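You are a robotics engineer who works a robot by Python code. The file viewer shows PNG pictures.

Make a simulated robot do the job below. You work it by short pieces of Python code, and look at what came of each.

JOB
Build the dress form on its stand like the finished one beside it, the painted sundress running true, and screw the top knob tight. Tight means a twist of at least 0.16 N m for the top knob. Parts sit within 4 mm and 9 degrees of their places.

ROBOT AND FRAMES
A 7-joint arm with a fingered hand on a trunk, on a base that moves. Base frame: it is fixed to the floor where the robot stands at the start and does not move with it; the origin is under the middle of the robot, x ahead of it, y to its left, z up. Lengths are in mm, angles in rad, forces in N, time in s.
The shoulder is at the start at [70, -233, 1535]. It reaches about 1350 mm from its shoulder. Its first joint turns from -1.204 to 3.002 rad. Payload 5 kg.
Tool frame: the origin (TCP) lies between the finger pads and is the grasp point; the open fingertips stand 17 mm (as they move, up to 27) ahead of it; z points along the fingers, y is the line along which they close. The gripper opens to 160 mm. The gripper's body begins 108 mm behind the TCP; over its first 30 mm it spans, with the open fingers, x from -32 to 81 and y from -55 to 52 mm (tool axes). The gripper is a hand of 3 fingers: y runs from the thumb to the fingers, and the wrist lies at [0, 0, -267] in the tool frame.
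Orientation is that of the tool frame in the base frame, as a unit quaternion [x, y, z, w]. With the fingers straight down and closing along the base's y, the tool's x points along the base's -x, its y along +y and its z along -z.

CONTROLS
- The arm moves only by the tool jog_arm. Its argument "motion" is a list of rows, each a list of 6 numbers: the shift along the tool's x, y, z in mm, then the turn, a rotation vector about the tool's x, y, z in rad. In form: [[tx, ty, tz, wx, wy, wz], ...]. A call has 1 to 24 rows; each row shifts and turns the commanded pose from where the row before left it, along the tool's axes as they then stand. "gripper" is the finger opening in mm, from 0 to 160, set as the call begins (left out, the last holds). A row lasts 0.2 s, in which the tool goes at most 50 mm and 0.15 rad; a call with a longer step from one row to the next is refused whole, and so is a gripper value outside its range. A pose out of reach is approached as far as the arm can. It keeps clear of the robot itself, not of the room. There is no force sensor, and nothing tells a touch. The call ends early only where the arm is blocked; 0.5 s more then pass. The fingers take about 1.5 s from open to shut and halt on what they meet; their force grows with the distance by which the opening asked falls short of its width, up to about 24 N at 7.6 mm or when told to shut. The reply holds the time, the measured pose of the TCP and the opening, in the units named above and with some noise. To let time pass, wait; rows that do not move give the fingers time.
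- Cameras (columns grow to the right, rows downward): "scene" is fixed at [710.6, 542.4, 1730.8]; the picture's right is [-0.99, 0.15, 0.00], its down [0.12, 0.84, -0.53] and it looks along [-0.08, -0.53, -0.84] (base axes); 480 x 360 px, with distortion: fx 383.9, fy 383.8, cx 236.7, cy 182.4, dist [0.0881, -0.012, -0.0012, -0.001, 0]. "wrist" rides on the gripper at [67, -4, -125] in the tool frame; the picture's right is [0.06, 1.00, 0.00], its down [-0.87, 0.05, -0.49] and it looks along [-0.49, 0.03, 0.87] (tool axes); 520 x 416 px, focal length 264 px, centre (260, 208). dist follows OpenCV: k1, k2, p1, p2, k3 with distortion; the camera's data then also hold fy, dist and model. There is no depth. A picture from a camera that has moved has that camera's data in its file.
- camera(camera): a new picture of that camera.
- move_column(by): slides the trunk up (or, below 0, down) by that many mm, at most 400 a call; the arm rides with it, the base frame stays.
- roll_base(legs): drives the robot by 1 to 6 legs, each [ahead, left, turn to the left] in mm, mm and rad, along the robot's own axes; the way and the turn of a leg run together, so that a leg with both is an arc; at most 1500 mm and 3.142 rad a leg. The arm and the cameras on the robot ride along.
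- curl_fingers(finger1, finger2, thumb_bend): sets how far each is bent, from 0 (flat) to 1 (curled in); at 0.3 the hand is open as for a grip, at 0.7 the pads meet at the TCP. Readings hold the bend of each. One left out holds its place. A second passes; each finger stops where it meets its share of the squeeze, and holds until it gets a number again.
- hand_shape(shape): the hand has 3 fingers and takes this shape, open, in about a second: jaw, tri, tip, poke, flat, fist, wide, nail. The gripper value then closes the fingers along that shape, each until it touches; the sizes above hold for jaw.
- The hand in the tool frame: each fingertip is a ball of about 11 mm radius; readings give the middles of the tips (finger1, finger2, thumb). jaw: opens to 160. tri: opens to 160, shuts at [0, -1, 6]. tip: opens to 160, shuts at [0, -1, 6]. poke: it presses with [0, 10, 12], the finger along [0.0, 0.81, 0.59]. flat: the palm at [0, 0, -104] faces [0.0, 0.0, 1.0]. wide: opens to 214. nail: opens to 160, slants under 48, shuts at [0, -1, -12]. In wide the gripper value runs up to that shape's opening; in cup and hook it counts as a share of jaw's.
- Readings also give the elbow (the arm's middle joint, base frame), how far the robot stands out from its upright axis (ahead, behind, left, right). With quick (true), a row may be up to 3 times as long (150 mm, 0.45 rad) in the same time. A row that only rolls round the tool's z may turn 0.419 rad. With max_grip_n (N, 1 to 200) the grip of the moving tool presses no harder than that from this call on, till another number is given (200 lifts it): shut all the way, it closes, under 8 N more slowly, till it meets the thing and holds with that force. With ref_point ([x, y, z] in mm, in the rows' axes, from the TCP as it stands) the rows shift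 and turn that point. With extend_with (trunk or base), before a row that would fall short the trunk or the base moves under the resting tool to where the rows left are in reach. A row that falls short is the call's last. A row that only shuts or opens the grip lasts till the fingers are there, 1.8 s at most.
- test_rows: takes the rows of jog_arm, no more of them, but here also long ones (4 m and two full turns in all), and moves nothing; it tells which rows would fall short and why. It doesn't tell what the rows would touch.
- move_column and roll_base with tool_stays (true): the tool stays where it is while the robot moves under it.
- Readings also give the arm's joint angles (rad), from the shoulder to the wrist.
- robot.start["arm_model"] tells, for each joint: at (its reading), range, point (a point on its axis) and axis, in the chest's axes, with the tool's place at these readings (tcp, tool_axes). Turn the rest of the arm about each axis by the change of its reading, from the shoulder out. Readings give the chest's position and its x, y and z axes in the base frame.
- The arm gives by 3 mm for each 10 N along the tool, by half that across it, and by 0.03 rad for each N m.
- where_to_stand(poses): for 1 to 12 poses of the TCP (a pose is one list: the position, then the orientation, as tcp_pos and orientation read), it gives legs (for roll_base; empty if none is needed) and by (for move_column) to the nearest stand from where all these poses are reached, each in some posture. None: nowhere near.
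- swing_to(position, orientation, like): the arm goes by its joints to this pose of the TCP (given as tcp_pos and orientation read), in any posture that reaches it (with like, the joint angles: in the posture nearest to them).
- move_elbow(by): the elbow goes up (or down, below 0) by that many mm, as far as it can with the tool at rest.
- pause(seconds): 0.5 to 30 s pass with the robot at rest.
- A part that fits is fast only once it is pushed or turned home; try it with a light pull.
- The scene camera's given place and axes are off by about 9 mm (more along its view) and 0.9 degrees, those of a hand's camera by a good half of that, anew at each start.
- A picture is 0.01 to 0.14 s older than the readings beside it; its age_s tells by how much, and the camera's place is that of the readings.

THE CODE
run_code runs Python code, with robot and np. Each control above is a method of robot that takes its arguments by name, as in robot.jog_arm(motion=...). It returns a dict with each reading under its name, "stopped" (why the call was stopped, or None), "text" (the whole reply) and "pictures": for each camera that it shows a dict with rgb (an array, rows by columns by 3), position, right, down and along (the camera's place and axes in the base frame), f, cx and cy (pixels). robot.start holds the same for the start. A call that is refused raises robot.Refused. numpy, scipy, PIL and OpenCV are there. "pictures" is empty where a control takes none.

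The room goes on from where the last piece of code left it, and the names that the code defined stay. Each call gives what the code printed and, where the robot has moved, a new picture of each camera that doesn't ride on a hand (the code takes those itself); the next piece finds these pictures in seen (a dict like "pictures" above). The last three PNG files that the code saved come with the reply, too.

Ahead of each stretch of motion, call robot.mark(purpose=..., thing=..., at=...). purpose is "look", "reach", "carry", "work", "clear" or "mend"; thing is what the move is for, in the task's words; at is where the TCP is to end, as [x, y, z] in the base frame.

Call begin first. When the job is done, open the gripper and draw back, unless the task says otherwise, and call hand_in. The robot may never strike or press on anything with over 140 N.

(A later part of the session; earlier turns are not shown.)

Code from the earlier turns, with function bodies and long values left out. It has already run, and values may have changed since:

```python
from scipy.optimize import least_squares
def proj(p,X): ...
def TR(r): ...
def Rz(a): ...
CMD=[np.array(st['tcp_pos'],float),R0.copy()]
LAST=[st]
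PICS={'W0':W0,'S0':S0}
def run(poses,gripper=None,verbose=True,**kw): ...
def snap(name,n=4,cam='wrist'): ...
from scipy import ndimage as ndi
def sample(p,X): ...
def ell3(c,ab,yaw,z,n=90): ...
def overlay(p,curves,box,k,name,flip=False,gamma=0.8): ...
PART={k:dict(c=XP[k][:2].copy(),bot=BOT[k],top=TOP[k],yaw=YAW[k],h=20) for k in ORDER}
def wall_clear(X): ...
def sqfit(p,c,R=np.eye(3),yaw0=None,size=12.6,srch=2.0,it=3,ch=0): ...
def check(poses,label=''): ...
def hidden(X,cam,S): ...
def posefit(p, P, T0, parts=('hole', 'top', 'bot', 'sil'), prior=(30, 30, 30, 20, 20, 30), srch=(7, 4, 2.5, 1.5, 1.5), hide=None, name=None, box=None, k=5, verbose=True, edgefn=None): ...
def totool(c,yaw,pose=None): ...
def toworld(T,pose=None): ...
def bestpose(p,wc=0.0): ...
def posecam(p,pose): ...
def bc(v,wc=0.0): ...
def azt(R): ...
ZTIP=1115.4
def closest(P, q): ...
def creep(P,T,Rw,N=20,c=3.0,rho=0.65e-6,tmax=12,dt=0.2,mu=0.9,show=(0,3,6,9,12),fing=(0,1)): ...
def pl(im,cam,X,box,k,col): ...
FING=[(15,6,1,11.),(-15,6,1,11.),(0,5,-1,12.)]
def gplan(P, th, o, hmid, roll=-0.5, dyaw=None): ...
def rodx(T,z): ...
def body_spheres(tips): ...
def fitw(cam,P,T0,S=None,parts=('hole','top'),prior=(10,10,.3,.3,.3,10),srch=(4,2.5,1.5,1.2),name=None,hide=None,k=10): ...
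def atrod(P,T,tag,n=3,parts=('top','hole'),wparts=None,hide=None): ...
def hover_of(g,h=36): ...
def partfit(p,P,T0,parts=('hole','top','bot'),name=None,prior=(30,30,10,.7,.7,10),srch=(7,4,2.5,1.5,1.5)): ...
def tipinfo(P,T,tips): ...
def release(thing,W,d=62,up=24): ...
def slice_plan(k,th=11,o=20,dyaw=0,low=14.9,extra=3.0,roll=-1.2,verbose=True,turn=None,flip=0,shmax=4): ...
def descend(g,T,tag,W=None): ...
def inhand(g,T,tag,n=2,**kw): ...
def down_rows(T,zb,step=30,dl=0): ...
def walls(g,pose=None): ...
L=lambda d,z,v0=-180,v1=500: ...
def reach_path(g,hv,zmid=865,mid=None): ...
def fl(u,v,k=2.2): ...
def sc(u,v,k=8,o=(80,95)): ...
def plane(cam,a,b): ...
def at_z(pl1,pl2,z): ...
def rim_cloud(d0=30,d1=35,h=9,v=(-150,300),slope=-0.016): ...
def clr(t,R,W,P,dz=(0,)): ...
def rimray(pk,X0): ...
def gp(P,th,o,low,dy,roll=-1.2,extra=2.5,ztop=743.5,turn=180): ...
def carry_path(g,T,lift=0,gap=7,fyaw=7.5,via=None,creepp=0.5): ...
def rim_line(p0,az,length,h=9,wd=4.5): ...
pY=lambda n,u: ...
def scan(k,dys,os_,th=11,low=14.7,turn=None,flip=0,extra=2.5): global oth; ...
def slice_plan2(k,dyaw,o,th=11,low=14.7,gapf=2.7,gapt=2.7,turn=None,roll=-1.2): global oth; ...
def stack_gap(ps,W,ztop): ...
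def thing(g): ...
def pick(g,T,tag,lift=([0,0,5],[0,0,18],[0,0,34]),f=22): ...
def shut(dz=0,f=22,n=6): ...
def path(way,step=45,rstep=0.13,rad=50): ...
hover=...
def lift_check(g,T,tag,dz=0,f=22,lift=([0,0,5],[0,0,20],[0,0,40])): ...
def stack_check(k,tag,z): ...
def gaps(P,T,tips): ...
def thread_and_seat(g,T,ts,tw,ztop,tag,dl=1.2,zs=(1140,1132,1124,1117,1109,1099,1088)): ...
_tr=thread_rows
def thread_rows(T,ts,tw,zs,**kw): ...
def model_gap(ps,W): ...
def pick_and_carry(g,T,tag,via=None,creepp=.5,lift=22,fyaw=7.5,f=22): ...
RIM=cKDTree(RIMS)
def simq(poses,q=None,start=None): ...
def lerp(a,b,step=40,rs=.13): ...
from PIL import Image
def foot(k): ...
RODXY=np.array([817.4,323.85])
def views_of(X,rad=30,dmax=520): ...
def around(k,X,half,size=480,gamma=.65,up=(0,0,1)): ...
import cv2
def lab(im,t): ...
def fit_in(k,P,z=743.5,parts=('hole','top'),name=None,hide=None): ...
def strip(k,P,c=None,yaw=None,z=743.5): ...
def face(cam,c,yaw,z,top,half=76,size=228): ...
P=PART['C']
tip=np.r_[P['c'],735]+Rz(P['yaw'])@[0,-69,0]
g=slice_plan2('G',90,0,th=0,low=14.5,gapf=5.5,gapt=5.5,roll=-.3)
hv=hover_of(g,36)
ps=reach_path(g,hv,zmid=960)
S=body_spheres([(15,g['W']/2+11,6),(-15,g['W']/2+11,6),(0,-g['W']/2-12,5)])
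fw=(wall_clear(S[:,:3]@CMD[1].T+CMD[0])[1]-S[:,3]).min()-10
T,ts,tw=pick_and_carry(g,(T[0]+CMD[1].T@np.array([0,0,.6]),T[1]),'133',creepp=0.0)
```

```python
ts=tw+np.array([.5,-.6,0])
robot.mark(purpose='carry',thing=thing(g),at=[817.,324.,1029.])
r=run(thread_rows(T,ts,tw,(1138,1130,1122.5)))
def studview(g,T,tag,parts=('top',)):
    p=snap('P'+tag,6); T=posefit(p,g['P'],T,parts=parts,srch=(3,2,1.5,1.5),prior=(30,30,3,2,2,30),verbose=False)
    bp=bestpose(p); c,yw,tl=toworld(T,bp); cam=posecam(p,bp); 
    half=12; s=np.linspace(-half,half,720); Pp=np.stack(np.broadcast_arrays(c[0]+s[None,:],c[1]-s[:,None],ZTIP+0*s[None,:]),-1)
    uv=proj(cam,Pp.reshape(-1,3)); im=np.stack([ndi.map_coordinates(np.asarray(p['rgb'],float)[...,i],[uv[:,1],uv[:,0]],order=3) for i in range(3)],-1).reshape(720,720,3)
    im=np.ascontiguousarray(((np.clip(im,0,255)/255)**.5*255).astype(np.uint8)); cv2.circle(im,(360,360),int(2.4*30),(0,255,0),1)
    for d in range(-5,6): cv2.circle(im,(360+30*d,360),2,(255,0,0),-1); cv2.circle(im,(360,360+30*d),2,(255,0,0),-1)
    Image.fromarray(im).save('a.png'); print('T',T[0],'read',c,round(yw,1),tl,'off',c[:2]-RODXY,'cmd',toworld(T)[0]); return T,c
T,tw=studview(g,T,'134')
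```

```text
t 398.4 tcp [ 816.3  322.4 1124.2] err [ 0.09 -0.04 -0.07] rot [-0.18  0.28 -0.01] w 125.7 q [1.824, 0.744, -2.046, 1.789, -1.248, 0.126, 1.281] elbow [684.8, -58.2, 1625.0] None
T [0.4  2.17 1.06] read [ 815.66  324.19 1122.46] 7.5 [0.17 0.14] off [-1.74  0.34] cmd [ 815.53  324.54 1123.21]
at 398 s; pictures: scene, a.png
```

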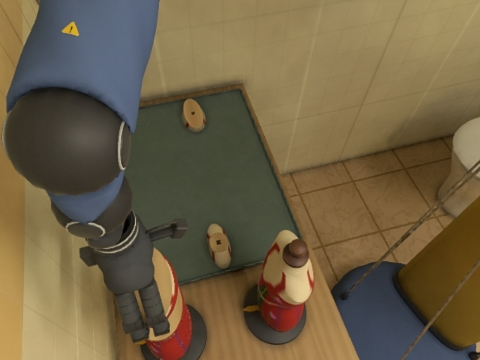

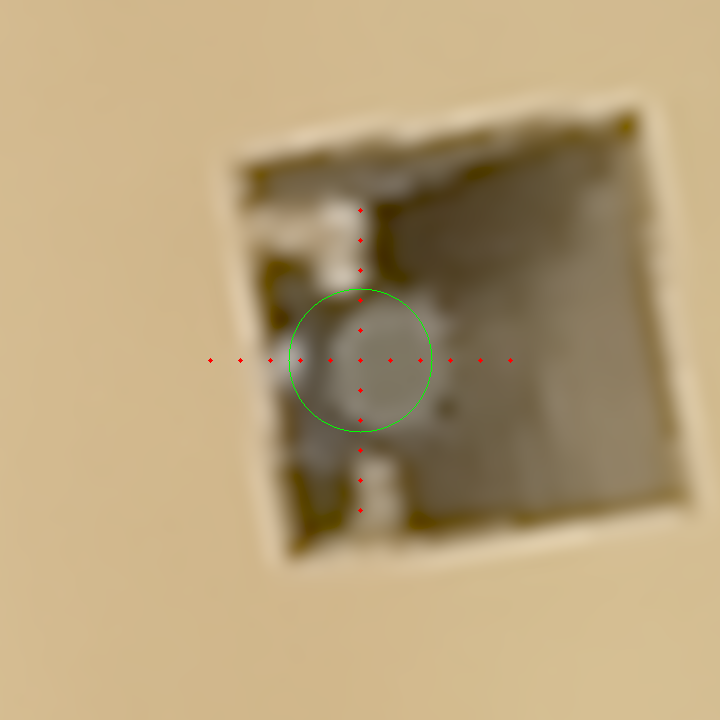

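```python
def seat2(g,T,e,z_read,ztop,tag,zs=(1121,1116,1108,1099,1088),dl=0):
    m=np.r_[RODXY+e,z_read]; r=run(_tr(T,m,m,zs)); g['parts']=tuple(x for x in g['parts'] if x!='hole'); T2=inhand(g,T,tag+'a',srch=(2.5,1.5,1.2))
    c=toworld(T2,bestpose(PICS['P'+tag+'a']))[0]; print('on rod: read',c[:2]-RODXY); d=np.linalg.norm(T2[0]-T[0]); e=(TR(r)[0]-CMD[0])[2]
    if d>1.5 or e>3: print('NOT THREADED?',d,e); return T2,False
    ps=down_rows(T2,ztop+0.6,dl=dl)
    if not check(ps): return T2,False
    r=run(ps); T2=inhand(g,T2,tag+'b',srch=(2.5,1.5,1.2)); print('seat',toworld(T2,bestpose(PICS['P'+tag+'b']))); return T2,True
T,ok=seat2(g,T,np.array([-1.05,.15]),tw[2],1028.4,'135'); print(ok)
```

```text
t 399.8 tcp [ 818.4  322.5 1087.9] err [ 1.12  0.18 -1.9 ] rot [-0.18  0.26 -0.01] w 125.7 q [1.787, 0.737, -2.066, 1.772, -1.206, 0.096, 1.274] elbow [687.2, -52.6, 1606.4] None
T [0.35 2.22 1.14] turn [-0.24 -1.06 -0.25] h15.1 gap-3.9 h13.9 gap-4.3 h15.8 gap-3.4
on rod: read [0.01 0.62]
 n 5 err 0.0 arm clear [ 90. 224. 143.] hand-model 152 swing 119..120 marg [1.2  1.12 0.48 0.75 0.28 1.92 1.73] qend [ 1.71  0.72 -2.09  1.74 -1.14  0.04  1.25]
    every row is in reach
t 401.1 tcp [ 817.9  321.8 1029.2] err [ 0.54 -0.67 -0.94] rot [-0.07  0.38 -0.01] w 125.2 q [1.689, 0.721, -2.073, 1.724, -1.147, 0.033, 1.248] elbow [691.1, -42.6, 1572.7] None
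T [0.37 2.23 1.08] turn [-0.22 -1.34 -0.2 ] h15.1 gap-3.8 h13.8 gap-4.3 h15.7 gap-3.3
seat (array([ 817.8 ,  324.08, 1027.99]), np.float64(7.4282461588593165), array([-0.59,  0.07]))
True
at 401 s; pictures: scene, f.png
```

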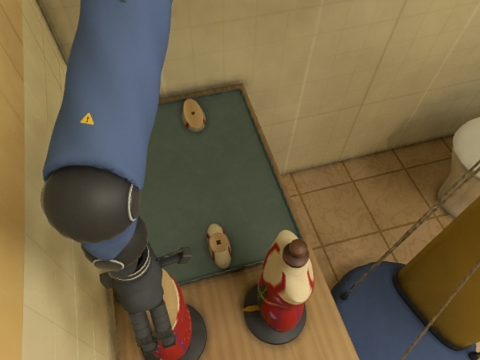

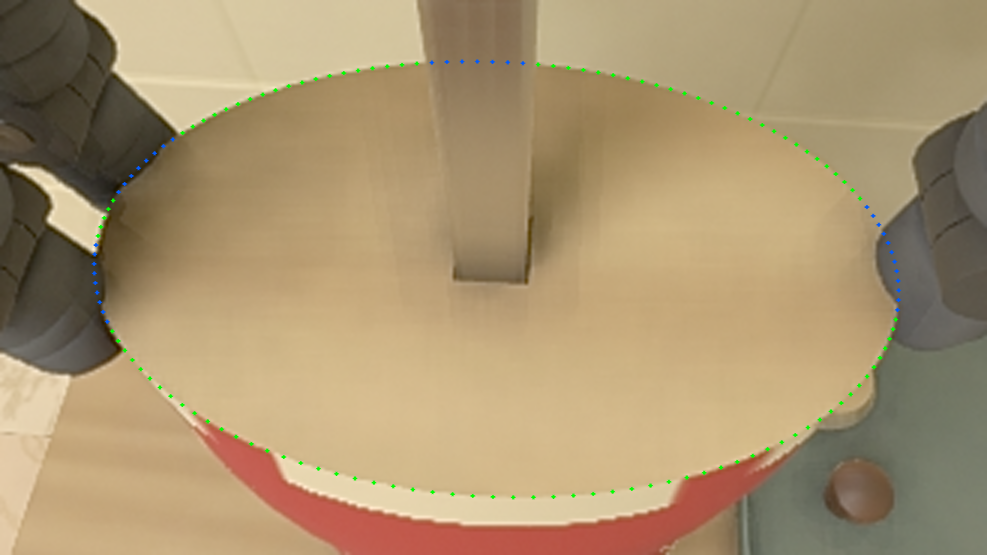

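```python
gG=g; PART['C']['c']=np.array([699.8,-385.6]); PART['C']['yaw']=7.3
g=slice_plan2('C',90,0,th=0,low=14.5,gapf=7,gapt=3.5,roll=-.3); walls(g); print(g['T'][0],g['w'],creep(g['P'],g['T'],g['R'],N=20,c=.4))
a=CMD[0].copy(); R=CMD[1]; u=R[:,0]
rel=[(a,R),(a+u*4+[0,0,6],R),(a+u*26+[0,0,26],R),(a+u*60+[0,0,38],R)]
hv=hover_of(g,38); b=rel[-1][0]
CM=list(CMD); CMD[0]=b.copy()
ps=path([(b+np.array([0,-130,-5]),R,60),(np.array([735,-130,925.]),R,120),(hv+[3,28,46],g['R'],45),(hv+[0,0,8],g['R'],6),(hv,g['R'])],rstep=0.146)
CMD[0],CMD[1]=CM
print(stack_gap(rel[1:]+ps,g['W'],1028.4),model_gap(rel+ps,g['W'])); ok=check(rel+ps)
for t,R_ in rel+ps: print(t.round(),np.round(azt(R_),1),stack_gap([(t,R_)],g['W'],1028.4))
```

```text
C az 7 W 144.0 sh 1.7 own [5.8 5.8 2.5] other 327.5 rim [156.1 156.3] wall 312.6 [330.3 327.  468.3] h14.7 gap6.2 h14.7 gap6.2 h14.8 gap3.5 [0.   0.94]
   right wall 21 far wall 291 tip centres to far wall [366. 336. 351.] right [213. 213.  46.]
[0.   0.39 0.22] 133.52076351042416 t0 x0.0 z0.0 pitch0.0 roll0.0 yaw0.0 r0.08 | t3 x0.0 z-0.0 pitch0.0 roll0.0 yaw0.0 r0.08 | t6 x0.0 z-0.1 pitch0.0 roll0.1 yaw0.0 r0.08 | t9 x0.0 z-0.1 pitch0.0 roll0.1 yaw0.0 r0.08 | t12 x0.0 z-0.2 pitch0.0 roll0.2 yaw0.0 r0.08
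(-2, 12) 109
 n 23 err 0.0 arm clear [ 75. 206. 144.] hand-model 111 swing 117..149 marg [1.19 1.03 0.1  0.54 0.27 1.84 1.64] qend [ 1.44  1.45 -2.46  1.36 -0.55  0.17  0.27]
    every row is in reach
[ 817.  322. 1030.] [7.2 0.5] (-2, 6)
[ 813.  322. 1036.] [7.2 0.5] (-2, 12)
[ 792.  319. 1056.] [7.2 0.5] (12, 36)
[ 758.  315. 1069.] [7.2 0.5] (32, 55)
[ 758.  293. 1068.] [7.2 0.5] (24, 42)
[ 758.  250. 1066.] [7.2 0.5] (20, 30)
[ 757.  207. 1062.] [7.2 0.5] (18, 39)
[ 756.  165. 1053.] [7.2 0.5] (26, 65)
[ 753.  125. 1037.] [7.2 0.5] (49, 99)
[ 751.   86. 1020.] [7.2 0.5] (77, 135)
[ 748.   46. 1003.] [7.2 0.5] (113, 173)
[745.   7. 985.] [7.2 0.5] (150, 211)
[742. -33. 968.] [7.2 0.5] (188, 250)
[739. -72. 951.] [7.2 0.5] (226, 289)
[ 735. -111.  933.] [7.2 0.5] (265, 328)
[ 731. -151.  916.] [7.2 0.5] (304, 368)
[ 726. -190.  899.] [7.2 0.4] (344, 407)
[ 721. -230.  883.] [7.3 0.3] (383, 447)
[ 715. -269.  866.] [7.3 0.3] (423, 486)
[ 710. -308.  849.] [7.3 0.3] (462, 526)
[ 705. -347.  830.] [7.3 0.3] (501, 565)
[ 701. -378.  801.] [7.3 0.3] (532, 596)
[ 700. -386.  782.] [7.3 0.3] (540, 604)
at 401 s; pictures: scene
```

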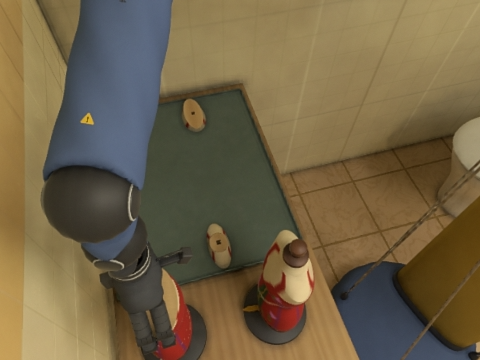

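```python
robot.mark(purpose='clear',thing=thing(gG),at=[float(v) for v in rel[-1][0]])
run(rel,gripper=g['W'],max_grip_n=200)
stack_check('G','136',1028.4)
robot.mark(purpose='reach',thing=thing(g),at=[float(v) for v in g['t']])
T=hover(g,ps,'137',None)
```

```text
t 403.2 tcp [ 755.8  314.9 1067.8] err [-2.04 -0.02 -0.9 ] rot [-0.17  0.14 -0.12] w 143.7 q [1.742, 0.77, -2.058, 1.902, -1.192, 0.005, 1.367] elbow [685.1, -69.3, 1593.0] None
stack G (array([ 817.95,  324.31, 1026.82]), np.float64(7.403911569502076), array([-0.49,  0.08]))
t 408.0 tcp [ 698.1 -387.9  783.9] err [-1.75 -1.91  2.18] rot [-0.09  0.32  0.04] w 143.7 q [1.326, 1.466, -2.307, 1.363, -0.602, 0.145, 0.246] elbow [437.6, -375.4, 1493.5] None
(array([ 700.45, -384.37,  744.05]), np.float64(6.801854265391161), array([3.74, 0.42])) [ 699.8 -385.6] 7.3
at 408 s; pictures: scene, a.png, f.png, w.png
```

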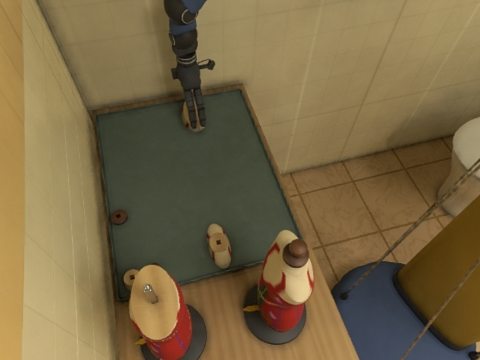

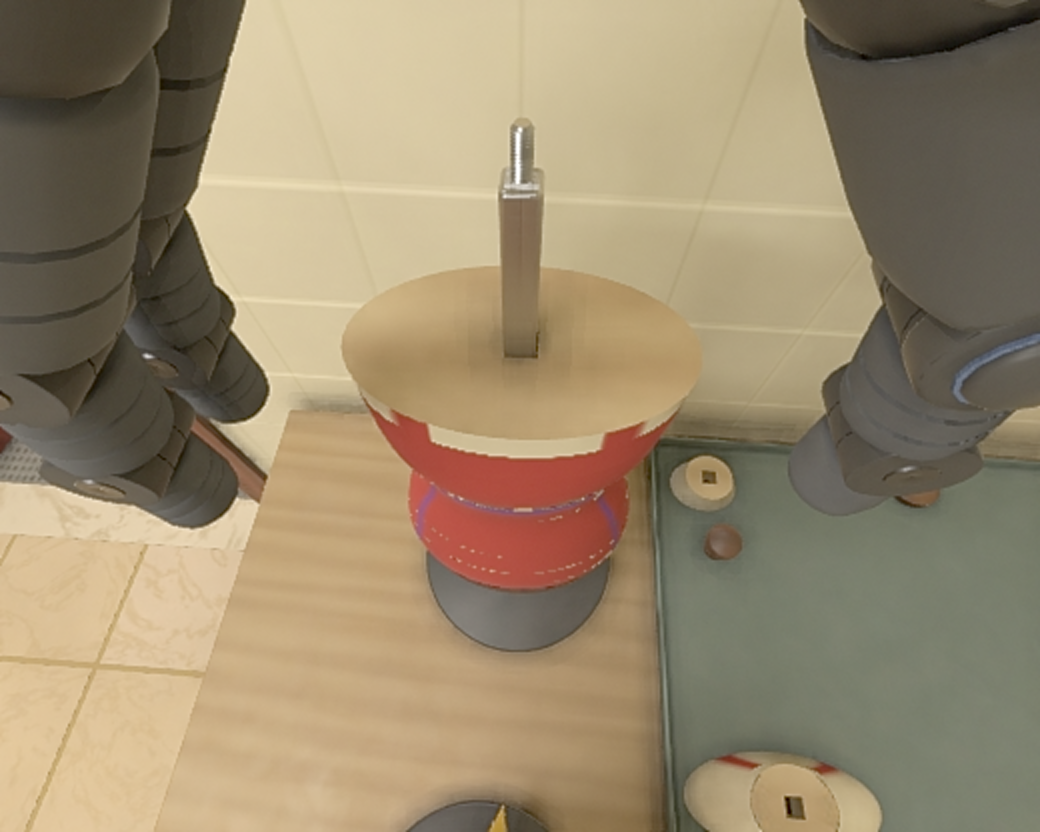

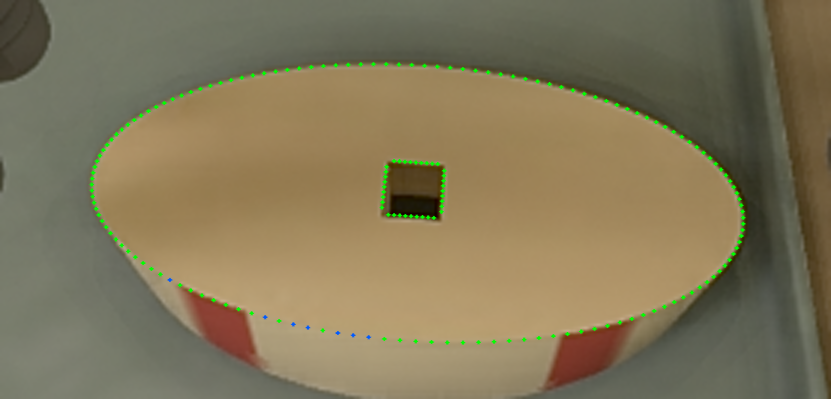

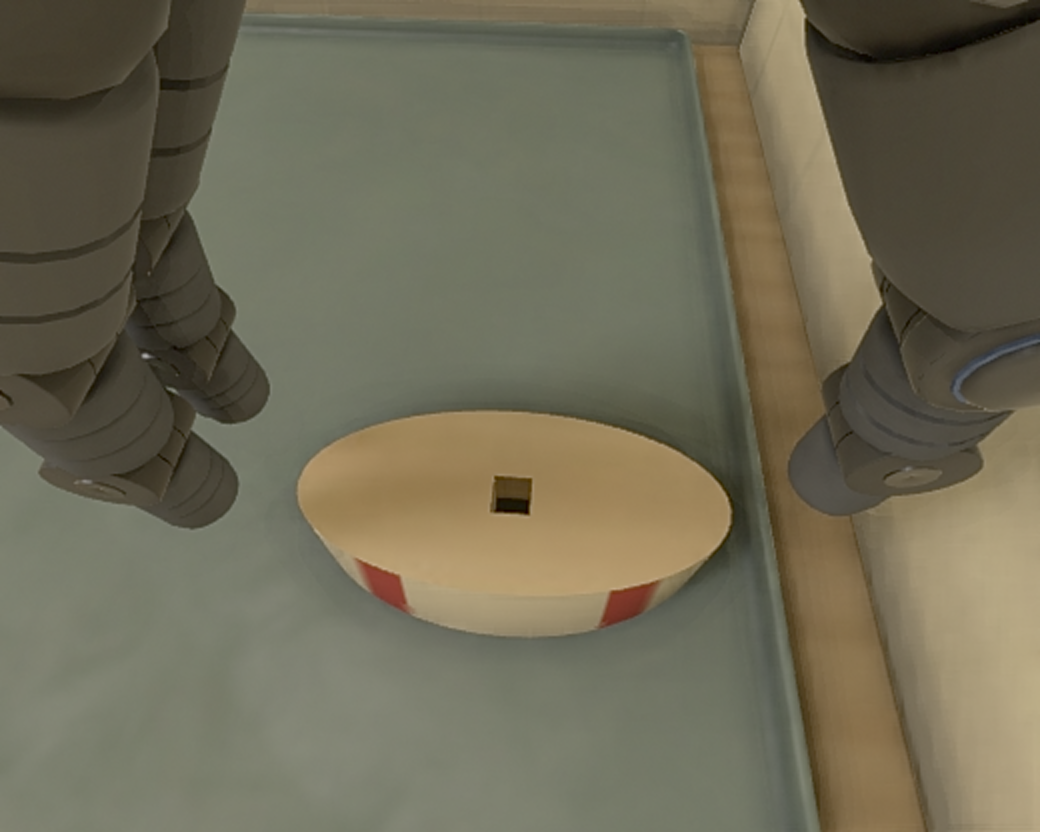

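```python
def fit_axes(k,P,z,c0=None,parts=('hole','top'),which='top'):
    p=PICS[k]; bp=bestpose(p); cam=posecam(p,bp); c=np.array(P['c'] if c0 is None else c0,float); ab=np.array(P[which],float); yaw=P['yaw']; zz=z if which=='top' else z-P['h']
    S=body_spheres(p['read']['fingertips']); S[:,:3]=S[:,:3]@bp[1].T+bp[0]
    for srch in(3,2,1.2):
        th=np.linspace(0,2*np.pi,120,endpoint=False); X=np.c_[ab[1]*np.cos(th),ab[0]*np.sin(th),0*th]@Rz(yaw).T+[*c,zz]; N=np.c_[np.cos(th)/ab[1],np.sin(th)/ab[0],0*th]@Rz(yaw).T; N/=np.linalg.norm(N,axis=1,keepdims=True)
        s=np.arange(-srch-1,srch+1.01,.1); V=sample(dict(cam,rgb=np.sqrt(np.clip(p['rgb'],0,255)*255)),X[:,None]+s[None,:,None]*N[:,None]); D=np.linalg.norm(V[:,10:]-V[:,:-10],axis=-1); i=D.argmax(1); w=D.max(1)
        E=X+(s[i+5])[:,None]*N; ok=(w>6)&~hidden(X,cam,S)
        def f(x):
            q=(E[ok,:2]-x[:2])@Rz(x[4])[:2,:2]; rr=np.hypot(q[:,0]/x[3],q[:,1]/x[2]); return (rr-1)*rr/np.hypot(q[:,0]/x[3]**2,q[:,1]/x[2]**2)
        sol=least_squares(f,[*c,*ab,yaw],loss='soft_l1',f_scale=.2); c=sol.x[:2]; ab=sol.x[2:4]; yaw=sol.x[4]
    print(k,which,'c',c,'ab',ab,'yaw %.1f'%yaw,'n',ok.sum(),'mad %.2f'%np.median(np.abs(sol.fun))); return c,ab,yaw
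fit_axes('P132',PART['G'],743.0); fit_axes('P127',PART['D'],743.0)
c,ab,yw=fit_axes('P137',PART['C'],743.0)
cam=bc('P137'); print(sqfit(cam,np.r_[c,743.]))
u=Rz(yw)@[0,-1,0]; v=Rz(yw)@[1,0,0]; L_=lambda d,z:np.array([np.r_[c,z]+u*d+v*s for s in np.linspace(-80,80,41)])
overlay(cam,[L_(69+15.3,732.7),L_(69+15.3+4.5,732.7),L_(69+15.3,723.7),ell3(c,ab,yw,743.,120)],(100,110,260,230),6,'a.png',flip=True,gamma=.55)
```

```text
P132 top c [ 553.58 -240.16] ab [67.97 41.07] yaw 6.7 n 120 mad 0.27
P127 top c [ 586.37 -383.96] ab [65.8 47.5] yaw 7.7 n 110 mad 0.10
P137 top c [ 699.35 -386.29] ab [70.29 31.22] yaw 6.9 n 119 mad 0.10
(array([ 699.41, -386.37,  743.  ]), np.float64(6.477317766006129), np.float64(12.559030766045431), np.float64(0.14912259096769215))
Traceback (most recent call last):
  File "code220", line 16, in <module>
    overlay(cam,[L_(69+15.3,732.7),L_(69+15.3+4.5,732.7),L_(69+15.3,723.7),ell3(c,ab,yw,743.,120)],(100,110,260,230),6,'a.png',flip=True,gamma=.55)
    ~~~~~~~^^^^^^^^^^^^^^^^^^^^^^^^^^^^^^^^^^^^^^^^^^^^^^^^^^^^^^^^^^^^^^^^^^^^^^^^^^^^^^^^^^^^^^^^^^^^^^^^^^^^^^^^^^^^^^^^^^^^^^^^^^^^^^^^^^^^^^^^
  File "code23", line 14, in overlay
    for X,col in curves:
        ^^^^^
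ValueError: too many values to unpack (expected 2)
at 408 s; pictures: none, as the robot has not moved
```

```python
PART['C']['top']=np.array([70.3,31.2]); PART['C']['bot']=np.array([68.3,40.8]); PART['M']['bot']=np.array([70.3,31.2]); PART['C']['c']=c; PART['C']['yaw']=yw
overlay(cam,[(L_(69+15.3,732.7),(255,0,0)),(L_(69+15.3+4.5,732.7),(255,255,0)),(L_(69+15.3,723.7),(0,0,255)),(ell3(c,ab,yw,743.,120),(0,255,0))],(100,110,260,230),6,'a.png',flip=True,gamma=.55)
g=slice_plan2('C',90,0,th=0,low=14.5,gapf=5.5,gapt=3.5,roll=-.3); print(g['T'][0],g['w'],LAST[0]['fingertips'])
T=partfit(PICS['P137'],g['P'],totool([*c,741],yw),parts=('hole','top')); print(toworld(T))
```

```text
C az 7 W 144.3 sh 1.0 own [4.2 4.2 2.2] other 327.6 rim [154.9 154.8] wall 312.5 [330.2 327.1 470.2] h14.7 gap4.8 h14.7 gap4.8 h14.8 gap3.5 [0.   1.75]
[0.   1.21 0.22] 135.31307818271335 [[15.1, 81.7, 7.1], [-14.7, 82.6, 6.6], [0.3, -83.8, 5.5]]
(array([ 701.14, -384.13,  741.17]), np.float64(6.827834890490461), array([-0.25, -0.03]))
at 408 s; pictures: a.png
```

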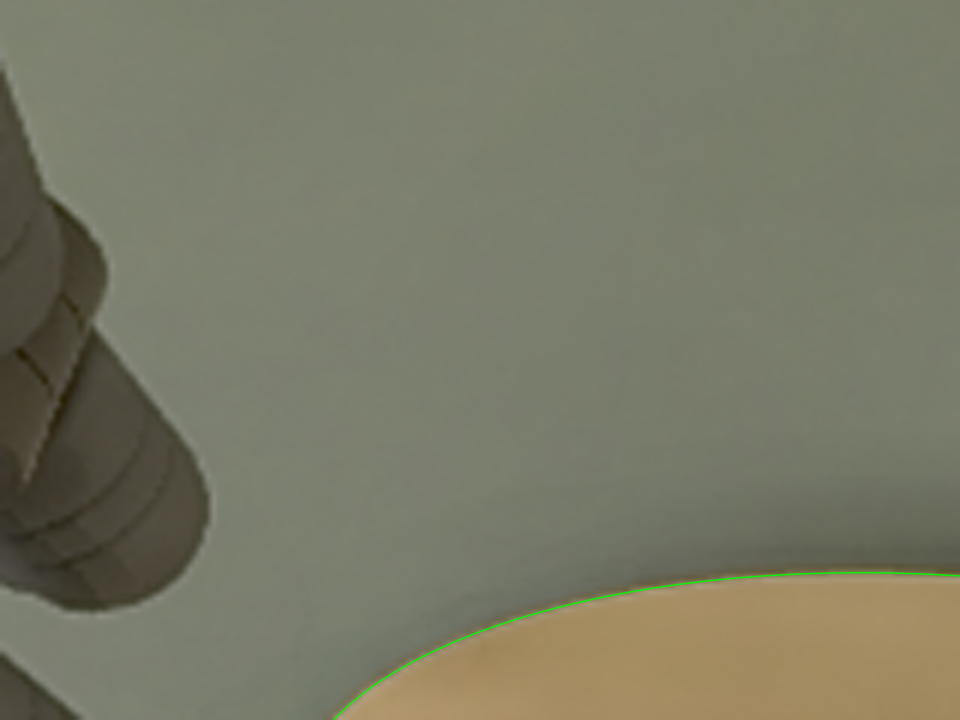

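```python
overlay(cam,[(L_(69+15.3,732.7),(255,0,0)),(L_(69+15.3+4.5,732.7),(255,255,0)),(L_(69+15.3,723.7),(0,0,255)),(ell3(c,ab,yw,743.,120),(0,255,0))],(300,190,450,310),6,'a.png',flip=True,gamma=.55)
```

```text
at 408 s; pictures: a.png
```

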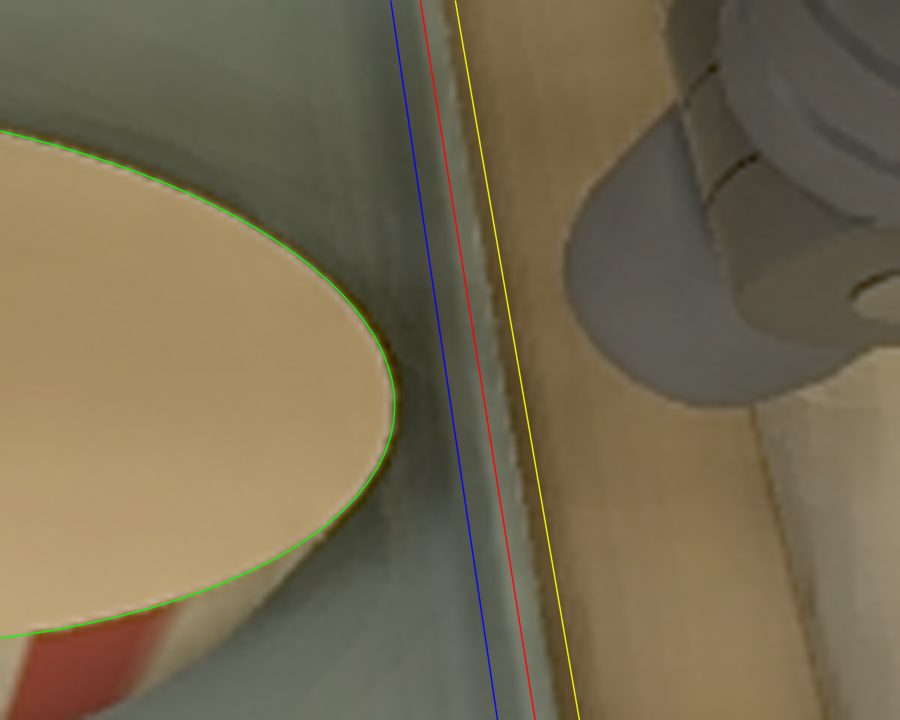

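```python
gA=dict(g); gA['T']=(g['T'][0]+g['R'].T@np.array([0,0,-7.2]),g['T'][1])
T=descend(gA,(T[0]+CMD[1].T@np.array([0,0,.2]),T[1]),'138')
```

```text
t 410.1 tcp [ 700.  -387.3  752. ] err [-1.28 -1.97  3.21] rot [-0.08  0.09  0.05] w 143.7 q [1.112, 1.422, -2.142, 1.309, -0.552, 0.155, 0.265] elbow [450.1, -363.7, 1467.5] None
dT [0.04 0.07 0.49] [-0.04 -0.01  0.02] h21.2 gap3.4 h21.7 gap4.1 h22.0 gap2.9
at 410 s; pictures: scene, f.png
```

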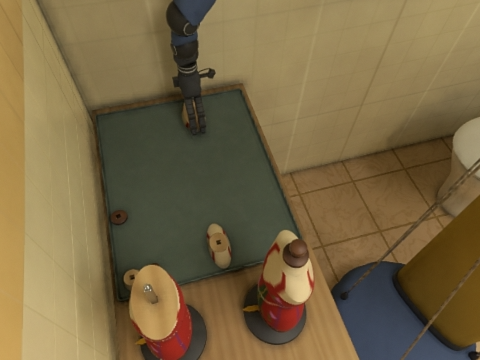

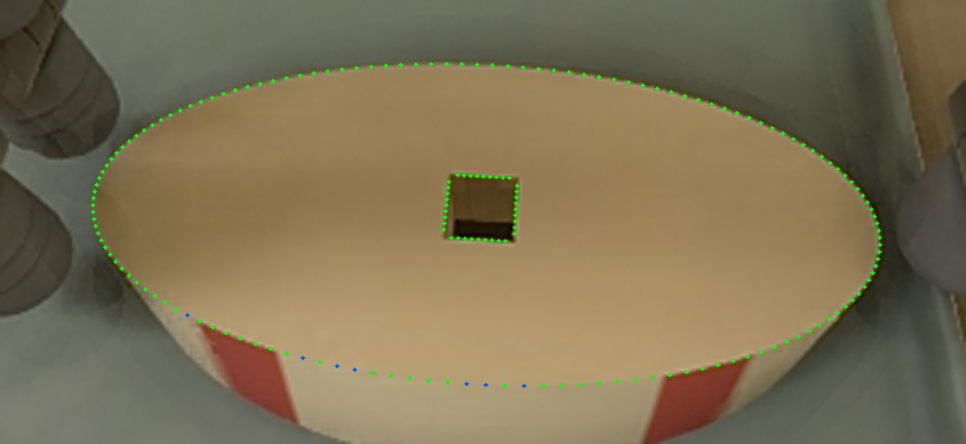

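```python
a=CMD[0].copy(); R=CMD[1]; u=R[:,1]*[1,1,0]; u/=np.linalg.norm(u)
robot.mark(purpose='reach',thing=thing(g),at=[float(v) for v in a+u*18+[0,0,-7.4]])
r=run([(a+u*5,R),(a+u*13,R),(a+u*20,R),(a+u*19+[0,0,-3],R),(a+u*18+[0,0,-7.4],R)])
T=inhand(g,g['T'],'139',n=3,srch=(6,4,2.5,1.5)); print(CMD[1]@(T[0]-g['T'][0]))
```

```text
t 411.5 tcp [ 695.7 -370.9  743.8] err [-3.44 -3.44  2.41] rot [-0.08  0.21  0.05] w 143.8 q [1.098, 1.414, -2.131, 1.332, -0.546, 0.129, 0.286] elbow [449.8, -358.6, 1466.2] None
T [-0.39 -0.79  0.53] turn [-0.08  0.01  0.26] h13.8 gap5.7 h14.3 gap5.7 h14.7 gap1.2
[ 0.63 -1.93 -0.32]
at 411 s; pictures: scene, f.png
```

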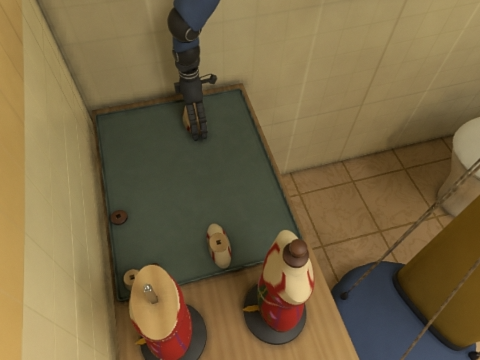

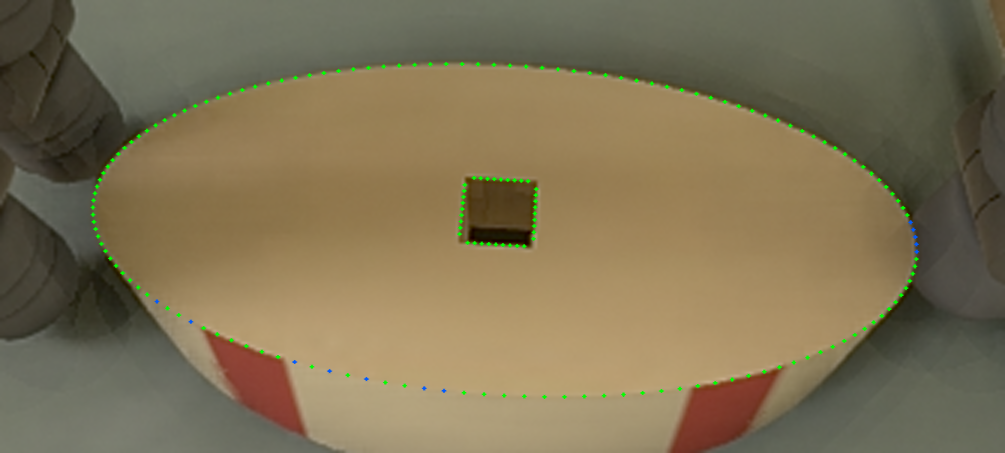

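```python
def grip_and_carry(g,T,tag,f=22,via=None,lift=22,fyaw=7.5,dz=0,gmax=-1.8):
    r=shut(dz,f,6); T=inhand(g,T,tag+'b',srch=(6,4,3,2,1.5,1.5))
    if gaps(g['P'],T,r['fingertips']).max()>gmax or np.linalg.norm(T[0]-g['T'][0])>5: print('CHECK GRIP'); return T,None
    ps=carry_path(g,T,lift=lift,via=via,creepp=0,fyaw=fyaw); mg=model_gap(ps,g['w']); print('model',mg)
    if not check(ps) or mg<25: return T,None
    robot.mark(purpose='carry',thing=thing(g),at=[float(v) for v in ps[-1][0]])
    r=run(ps); T=inhand(g,T,tag+'c',srch=(4,2.5,1.5,1.5)); c,yw,tl=toworld(T,bestpose(PICS['P'+tag+'c'])); print('read',c,yw,tl,'off',c[:2]-RODXY); return T,c
T,tw=grip_and_carry(g,T,'140')
```

```text
t 413.2 tcp [ 695.7 -370.7  744.3] err [-3.44 -3.24  2.91] rot [-0.19  0.09  0.05] w 130.3 q [1.1, 1.414, -2.131, 1.333, -0.548, 0.127, 0.286] elbow [450.9, -361.0, 1467.2] None
[[15.3, 75.4, 6.9], [-14.5, 75.3, 7.2], [-0.3, -76.0, 5.4]]
T [-0.17  2.65  1.14] turn [-0.18  0.11  0.2 ] h14.4 gap-2.8 h14.1 gap-3.7 h15.6 gap-3.3
carry n 22 rod gap 91.0 model gap 104.0 hand-wall 49 end [7.7 0.2]
model 172
 n 22 err 0.0 arm clear [ 85. 301. 262.] hand-model 177 swing 105..147 marg [1.26 1.05 0.44 0.57 0.01 1.87 1.77] qend [ 1.67  0.79 -1.78  1.78 -1.43  0.04  1.24]
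    every row is in reach
t 418.1 tcp [ 817.1  321.9 1145.8] err [ 1.21 -0.86  0.56] rot [-0.26  0.32 -0.02] w 129.6 q [1.861, 0.745, -2.063, 1.808, -1.243, 0.136, 1.285] elbow [677.4, -59.8, 1640.4] None
T [-0.37  2.54  1.67] turn [-0.27  0.19  0.1 ] h15.2 gap-4.5 h14.8 gap-4.6 h16.2 gap-3.4
read [ 816.66  324.03 1143.87] 7.5858245137793086 [0.25 0.1 ] off [-0.74  0.18]
at 418 s; pictures: scene, f.png
```

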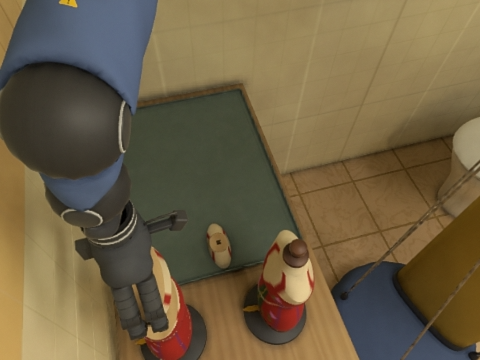

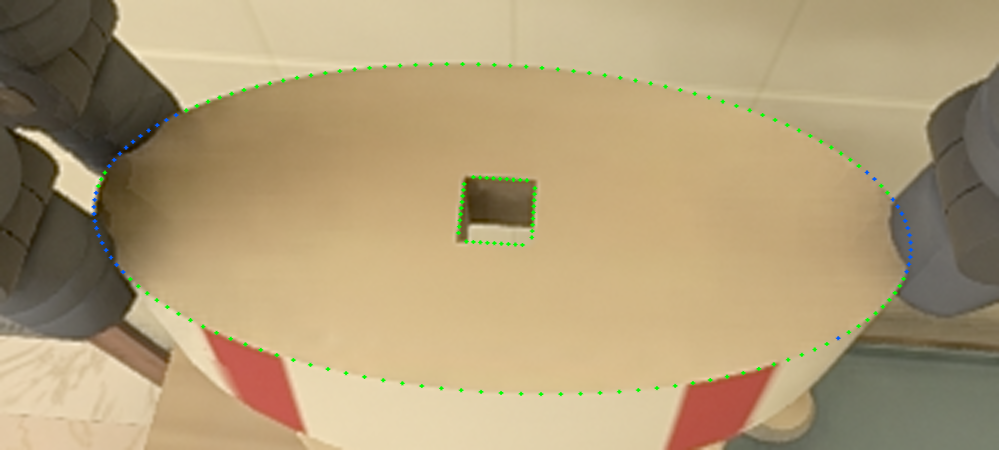

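```python
robot.mark(purpose='carry',thing=thing(g),at=[817.,324.,1049.])
m=np.r_[RODXY+[-.7,0],tw[2]]; r=run(_tr(T,m,m,(1138,1130,1122.5)))
T,tw=studview(g,T,'141')
```

```text
t 419.0 tcp [ 818.   322.4 1124.3] err [ 1.42 -0.36  0.44] rot [-0.07  0.41  0.08] w 129.5 q [1.831, 0.742, -2.073, 1.794, -1.215, 0.112, 1.279] elbow [681.8, -55.4, 1629.9] None
T [-0.38  2.51  1.67] read [ 818.32  324.81 1121.82] 7.6 [0.26 0.07] off [0.92 0.96] cmd [ 816.63  325.31 1122.2 ]
at 419 s; pictures: scene, a.png
```

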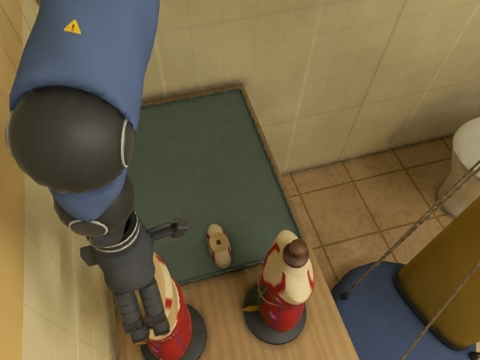

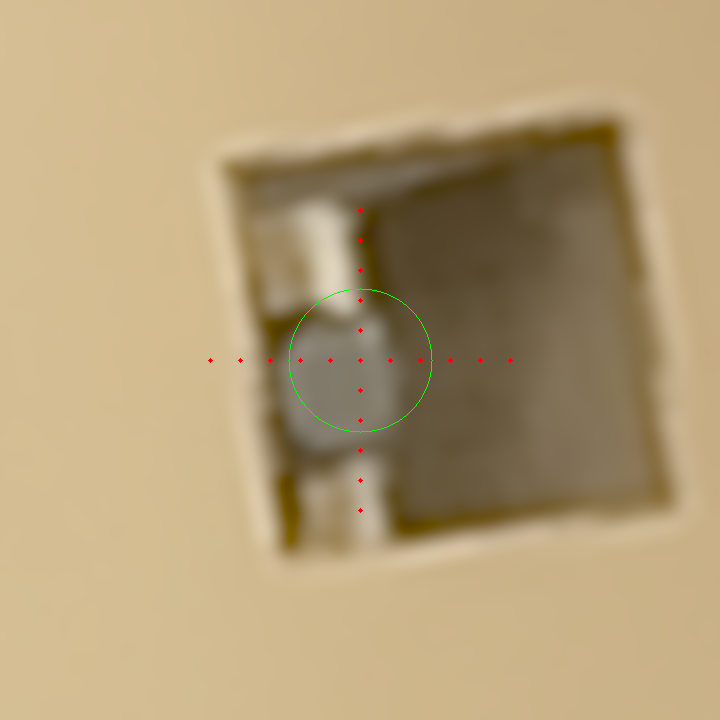

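```python
T,ok=seat2(g,T,np.array([.75,.7]),tw[2],1048.2,'142',zs=(1120.5,1116,1108,1099,1088)); print(ok)
```

```text
t 420.4 tcp [ 817.3  321.3 1090. ] err [ 1.45 -0.79 -0.05] rot [-0.06  0.32  0.08] w 129.6 q [1.799, 0.735, -2.096, 1.785, -1.175, 0.084, 1.276] elbow [688.9, -53.8, 1615.6] None
T [-0.56  2.42  1.67] turn [-0.25  0.02  0.09] h15.2 gap-4.3 h14.7 gap-4.6 h16.2 gap-3.5
on rod: read [0.05 0.52]
 n 4 err 0.0 arm clear [ 95. 233. 165.] hand-model 153 swing 120..121 marg [1.18 1.13 0.45 0.73 0.3  1.94 1.73] qend [ 1.75  0.72 -2.11  1.76 -1.13  0.05  1.27]
    every row is in reach
t 421.6 tcp [ 817.1  321.9 1051.6] err [ 1.2  -0.29  1.14] rot [0.05 0.33 0.08] w 129.7 q [1.742, 0.728, -2.1, 1.758, -1.141, 0.045, 1.262] elbow [691.9, -47.7, 1593.2] None
T [-0.58  2.51  1.74] turn [-0.23 -0.05  0.12] h15.3 gap-4.3 h14.8 gap-4.7 h16.2 gap-3.5
seat (array([ 817.58,  324.01, 1049.06]), np.float64(7.513460945231522), array([-0.08,  0.02]))
True
at 422 s; pictures: scene, f.png
```

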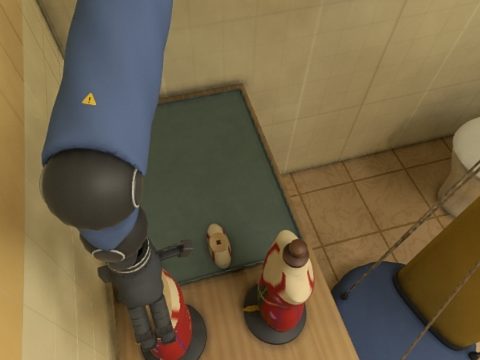

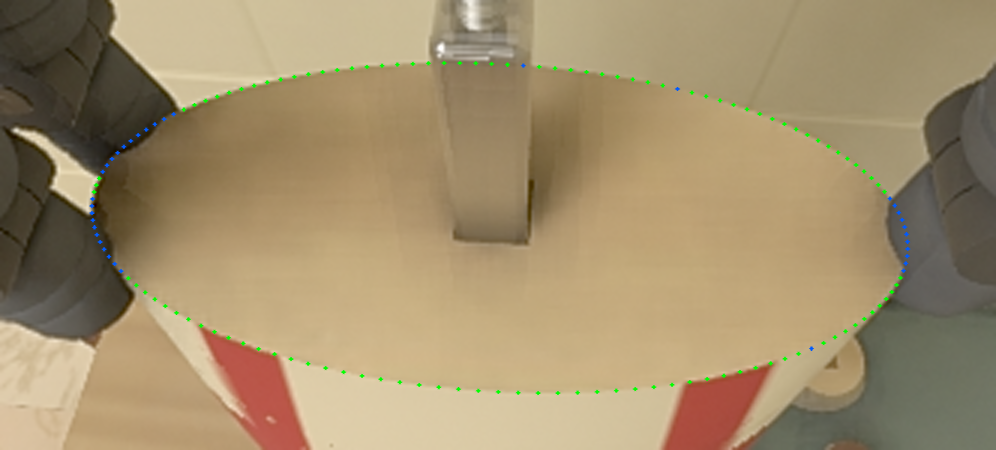

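```python
M=PART['M']; N_=PART['N']
print(views_of(np.r_[M['c'],735.],20,460)[-8:]); print(views_of(np.r_[N_['c'],735.],20,560))
P_=dict(M,top=np.array([31.,23.]))
for k in('P6','P3','P131','P136','P104'):
    try:
        c,ab,yw=fit_axes(k,P_,743.3); c,ab,yw=fit_axes(k,dict(P_,top=ab,c=c),743.3)
    except Exception as e: print(k,e)
X=np.r_[M['c'],735.]
Image.fromarray(np.vstack([np.hstack([lab(around(k,X,80,600),k) for k in('P6','P3')]),np.hstack([lab(around(k,X,80,600),k) for k in('P104','P10')])])).save('c.png')
X=np.r_[N_['c'],735.]
Image.fromarray(np.vstack([np.hstack([lab(around(k,X,45,400),k) for k in('P85','P94','P91')]),np.hstack([lab(around(k,X,45,400),k) for k in('P29','P110','P136')])])).save('b.png')
```

```text
['P105 az-89 el23 d291 h0.0', 'P106a az-89 el23 d290 h0.0', 'P106b az-88 el30 d309 h0.0', 'P110 az-70 el26 d328 h0.0', 'P111a az-70 el21 d313 h0.0', 'P111b az-70 el21 d313 h0.0', 'P120a az-69 el15 d455 h0.0', 'P120b az-69 el15 d455 h0.0']
['P3 az-151 el26 d550 h0.0', 'P6 az-171 el41 d525 h0.0', 'P7 az-154 el32 d354 h0.0', 'P8 az-154 el32 d353 h0.0', 'P9 az-120 el24 d335 h0.0', 'P10a az-120 el17 d317 h0.0', 'P10 az-120 el17 d318 h0.0', 'P11 az-120 el17 d318 h0.0', 'P12a az-120 el17 d326 h0.0', 'P12 az-120 el17 d326 h0.0', 'P25 az126 el70 d548 h0.0', 'P26 az126 el69 d528 h0.0', 'P27 az125 el69 d521 h0.0', 'P28 az128 el66 d435 h0.0', 'P29 az128 el61 d368 h0.0', 'P32 az-137 el13 d546 h0.0', 'P33 az-137 el10 d538 h0.0', 'P85 az-141 el65 d284 h0.0', 'P91 az-160 el28 d248 h0.0', 'P94 az-172 el39 d254 h0.0', 'P110 az-111 el21 d392 h0.0', 'P111a az-112 el17 d381 h0.0', 'P111b az-112 el17 d381 h0.0', 'P119 az-100 el17 d510 h0.0', 'P120a az-100 el13 d497 h0.0', 'P120b az-100 el13 d497 h0.0', 'P134 az137 el67 d552 h0.0', 'P135a az136 el66 d519 h0.0', 'P135b az136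 el63 d465 h0.0', 'P136 az147 el60 d520 h0.0', 'P141 az137 el67 d551 h0.0', 'P142a az137 el66 d520 h0.0', 'P142b az137 el64 d485 h0.0']
P6 top c [677.89 104.37] ab [30.26 25.18] yaw 6.3 n 112 mad 0.20
P6 top c [677.91 104.36] ab [30.26 25.2 ] yaw 6.3 n 112 mad 0.22
P3 top c [678.36 104.54] ab [30.32 25.29] yaw 8.7 n 109 mad 0.27
P3 top c [678.39 104.54] ab [30.34 25.28] yaw 8.2 n 108 mad 0.25
P131 top c [677.04 104.86] ab [30.16 25.17] yaw 7.4 n 120 mad 0.24
P131 top c [677.03 104.85] ab [30.15 25.15] yaw 7.3 n 120 mad 0.23
P136 top c [677.23 104.61] ab [30.1  25.06] yaw 8.7 n 83 mad 0.24
P136 top c [677.08 104.56] ab [30.13 25.25] yaw 8.3 n 83 mad 0.23
P104 top c [675.89 106.33] ab [30.75 25.21] yaw 8.9 n 117 mad 0.37
P104 top c [675.85 106.37] ab [30.77 25.17] yaw 8.7 n 117 mad 0.39
at 422 s; pictures: c.png, b.png
```

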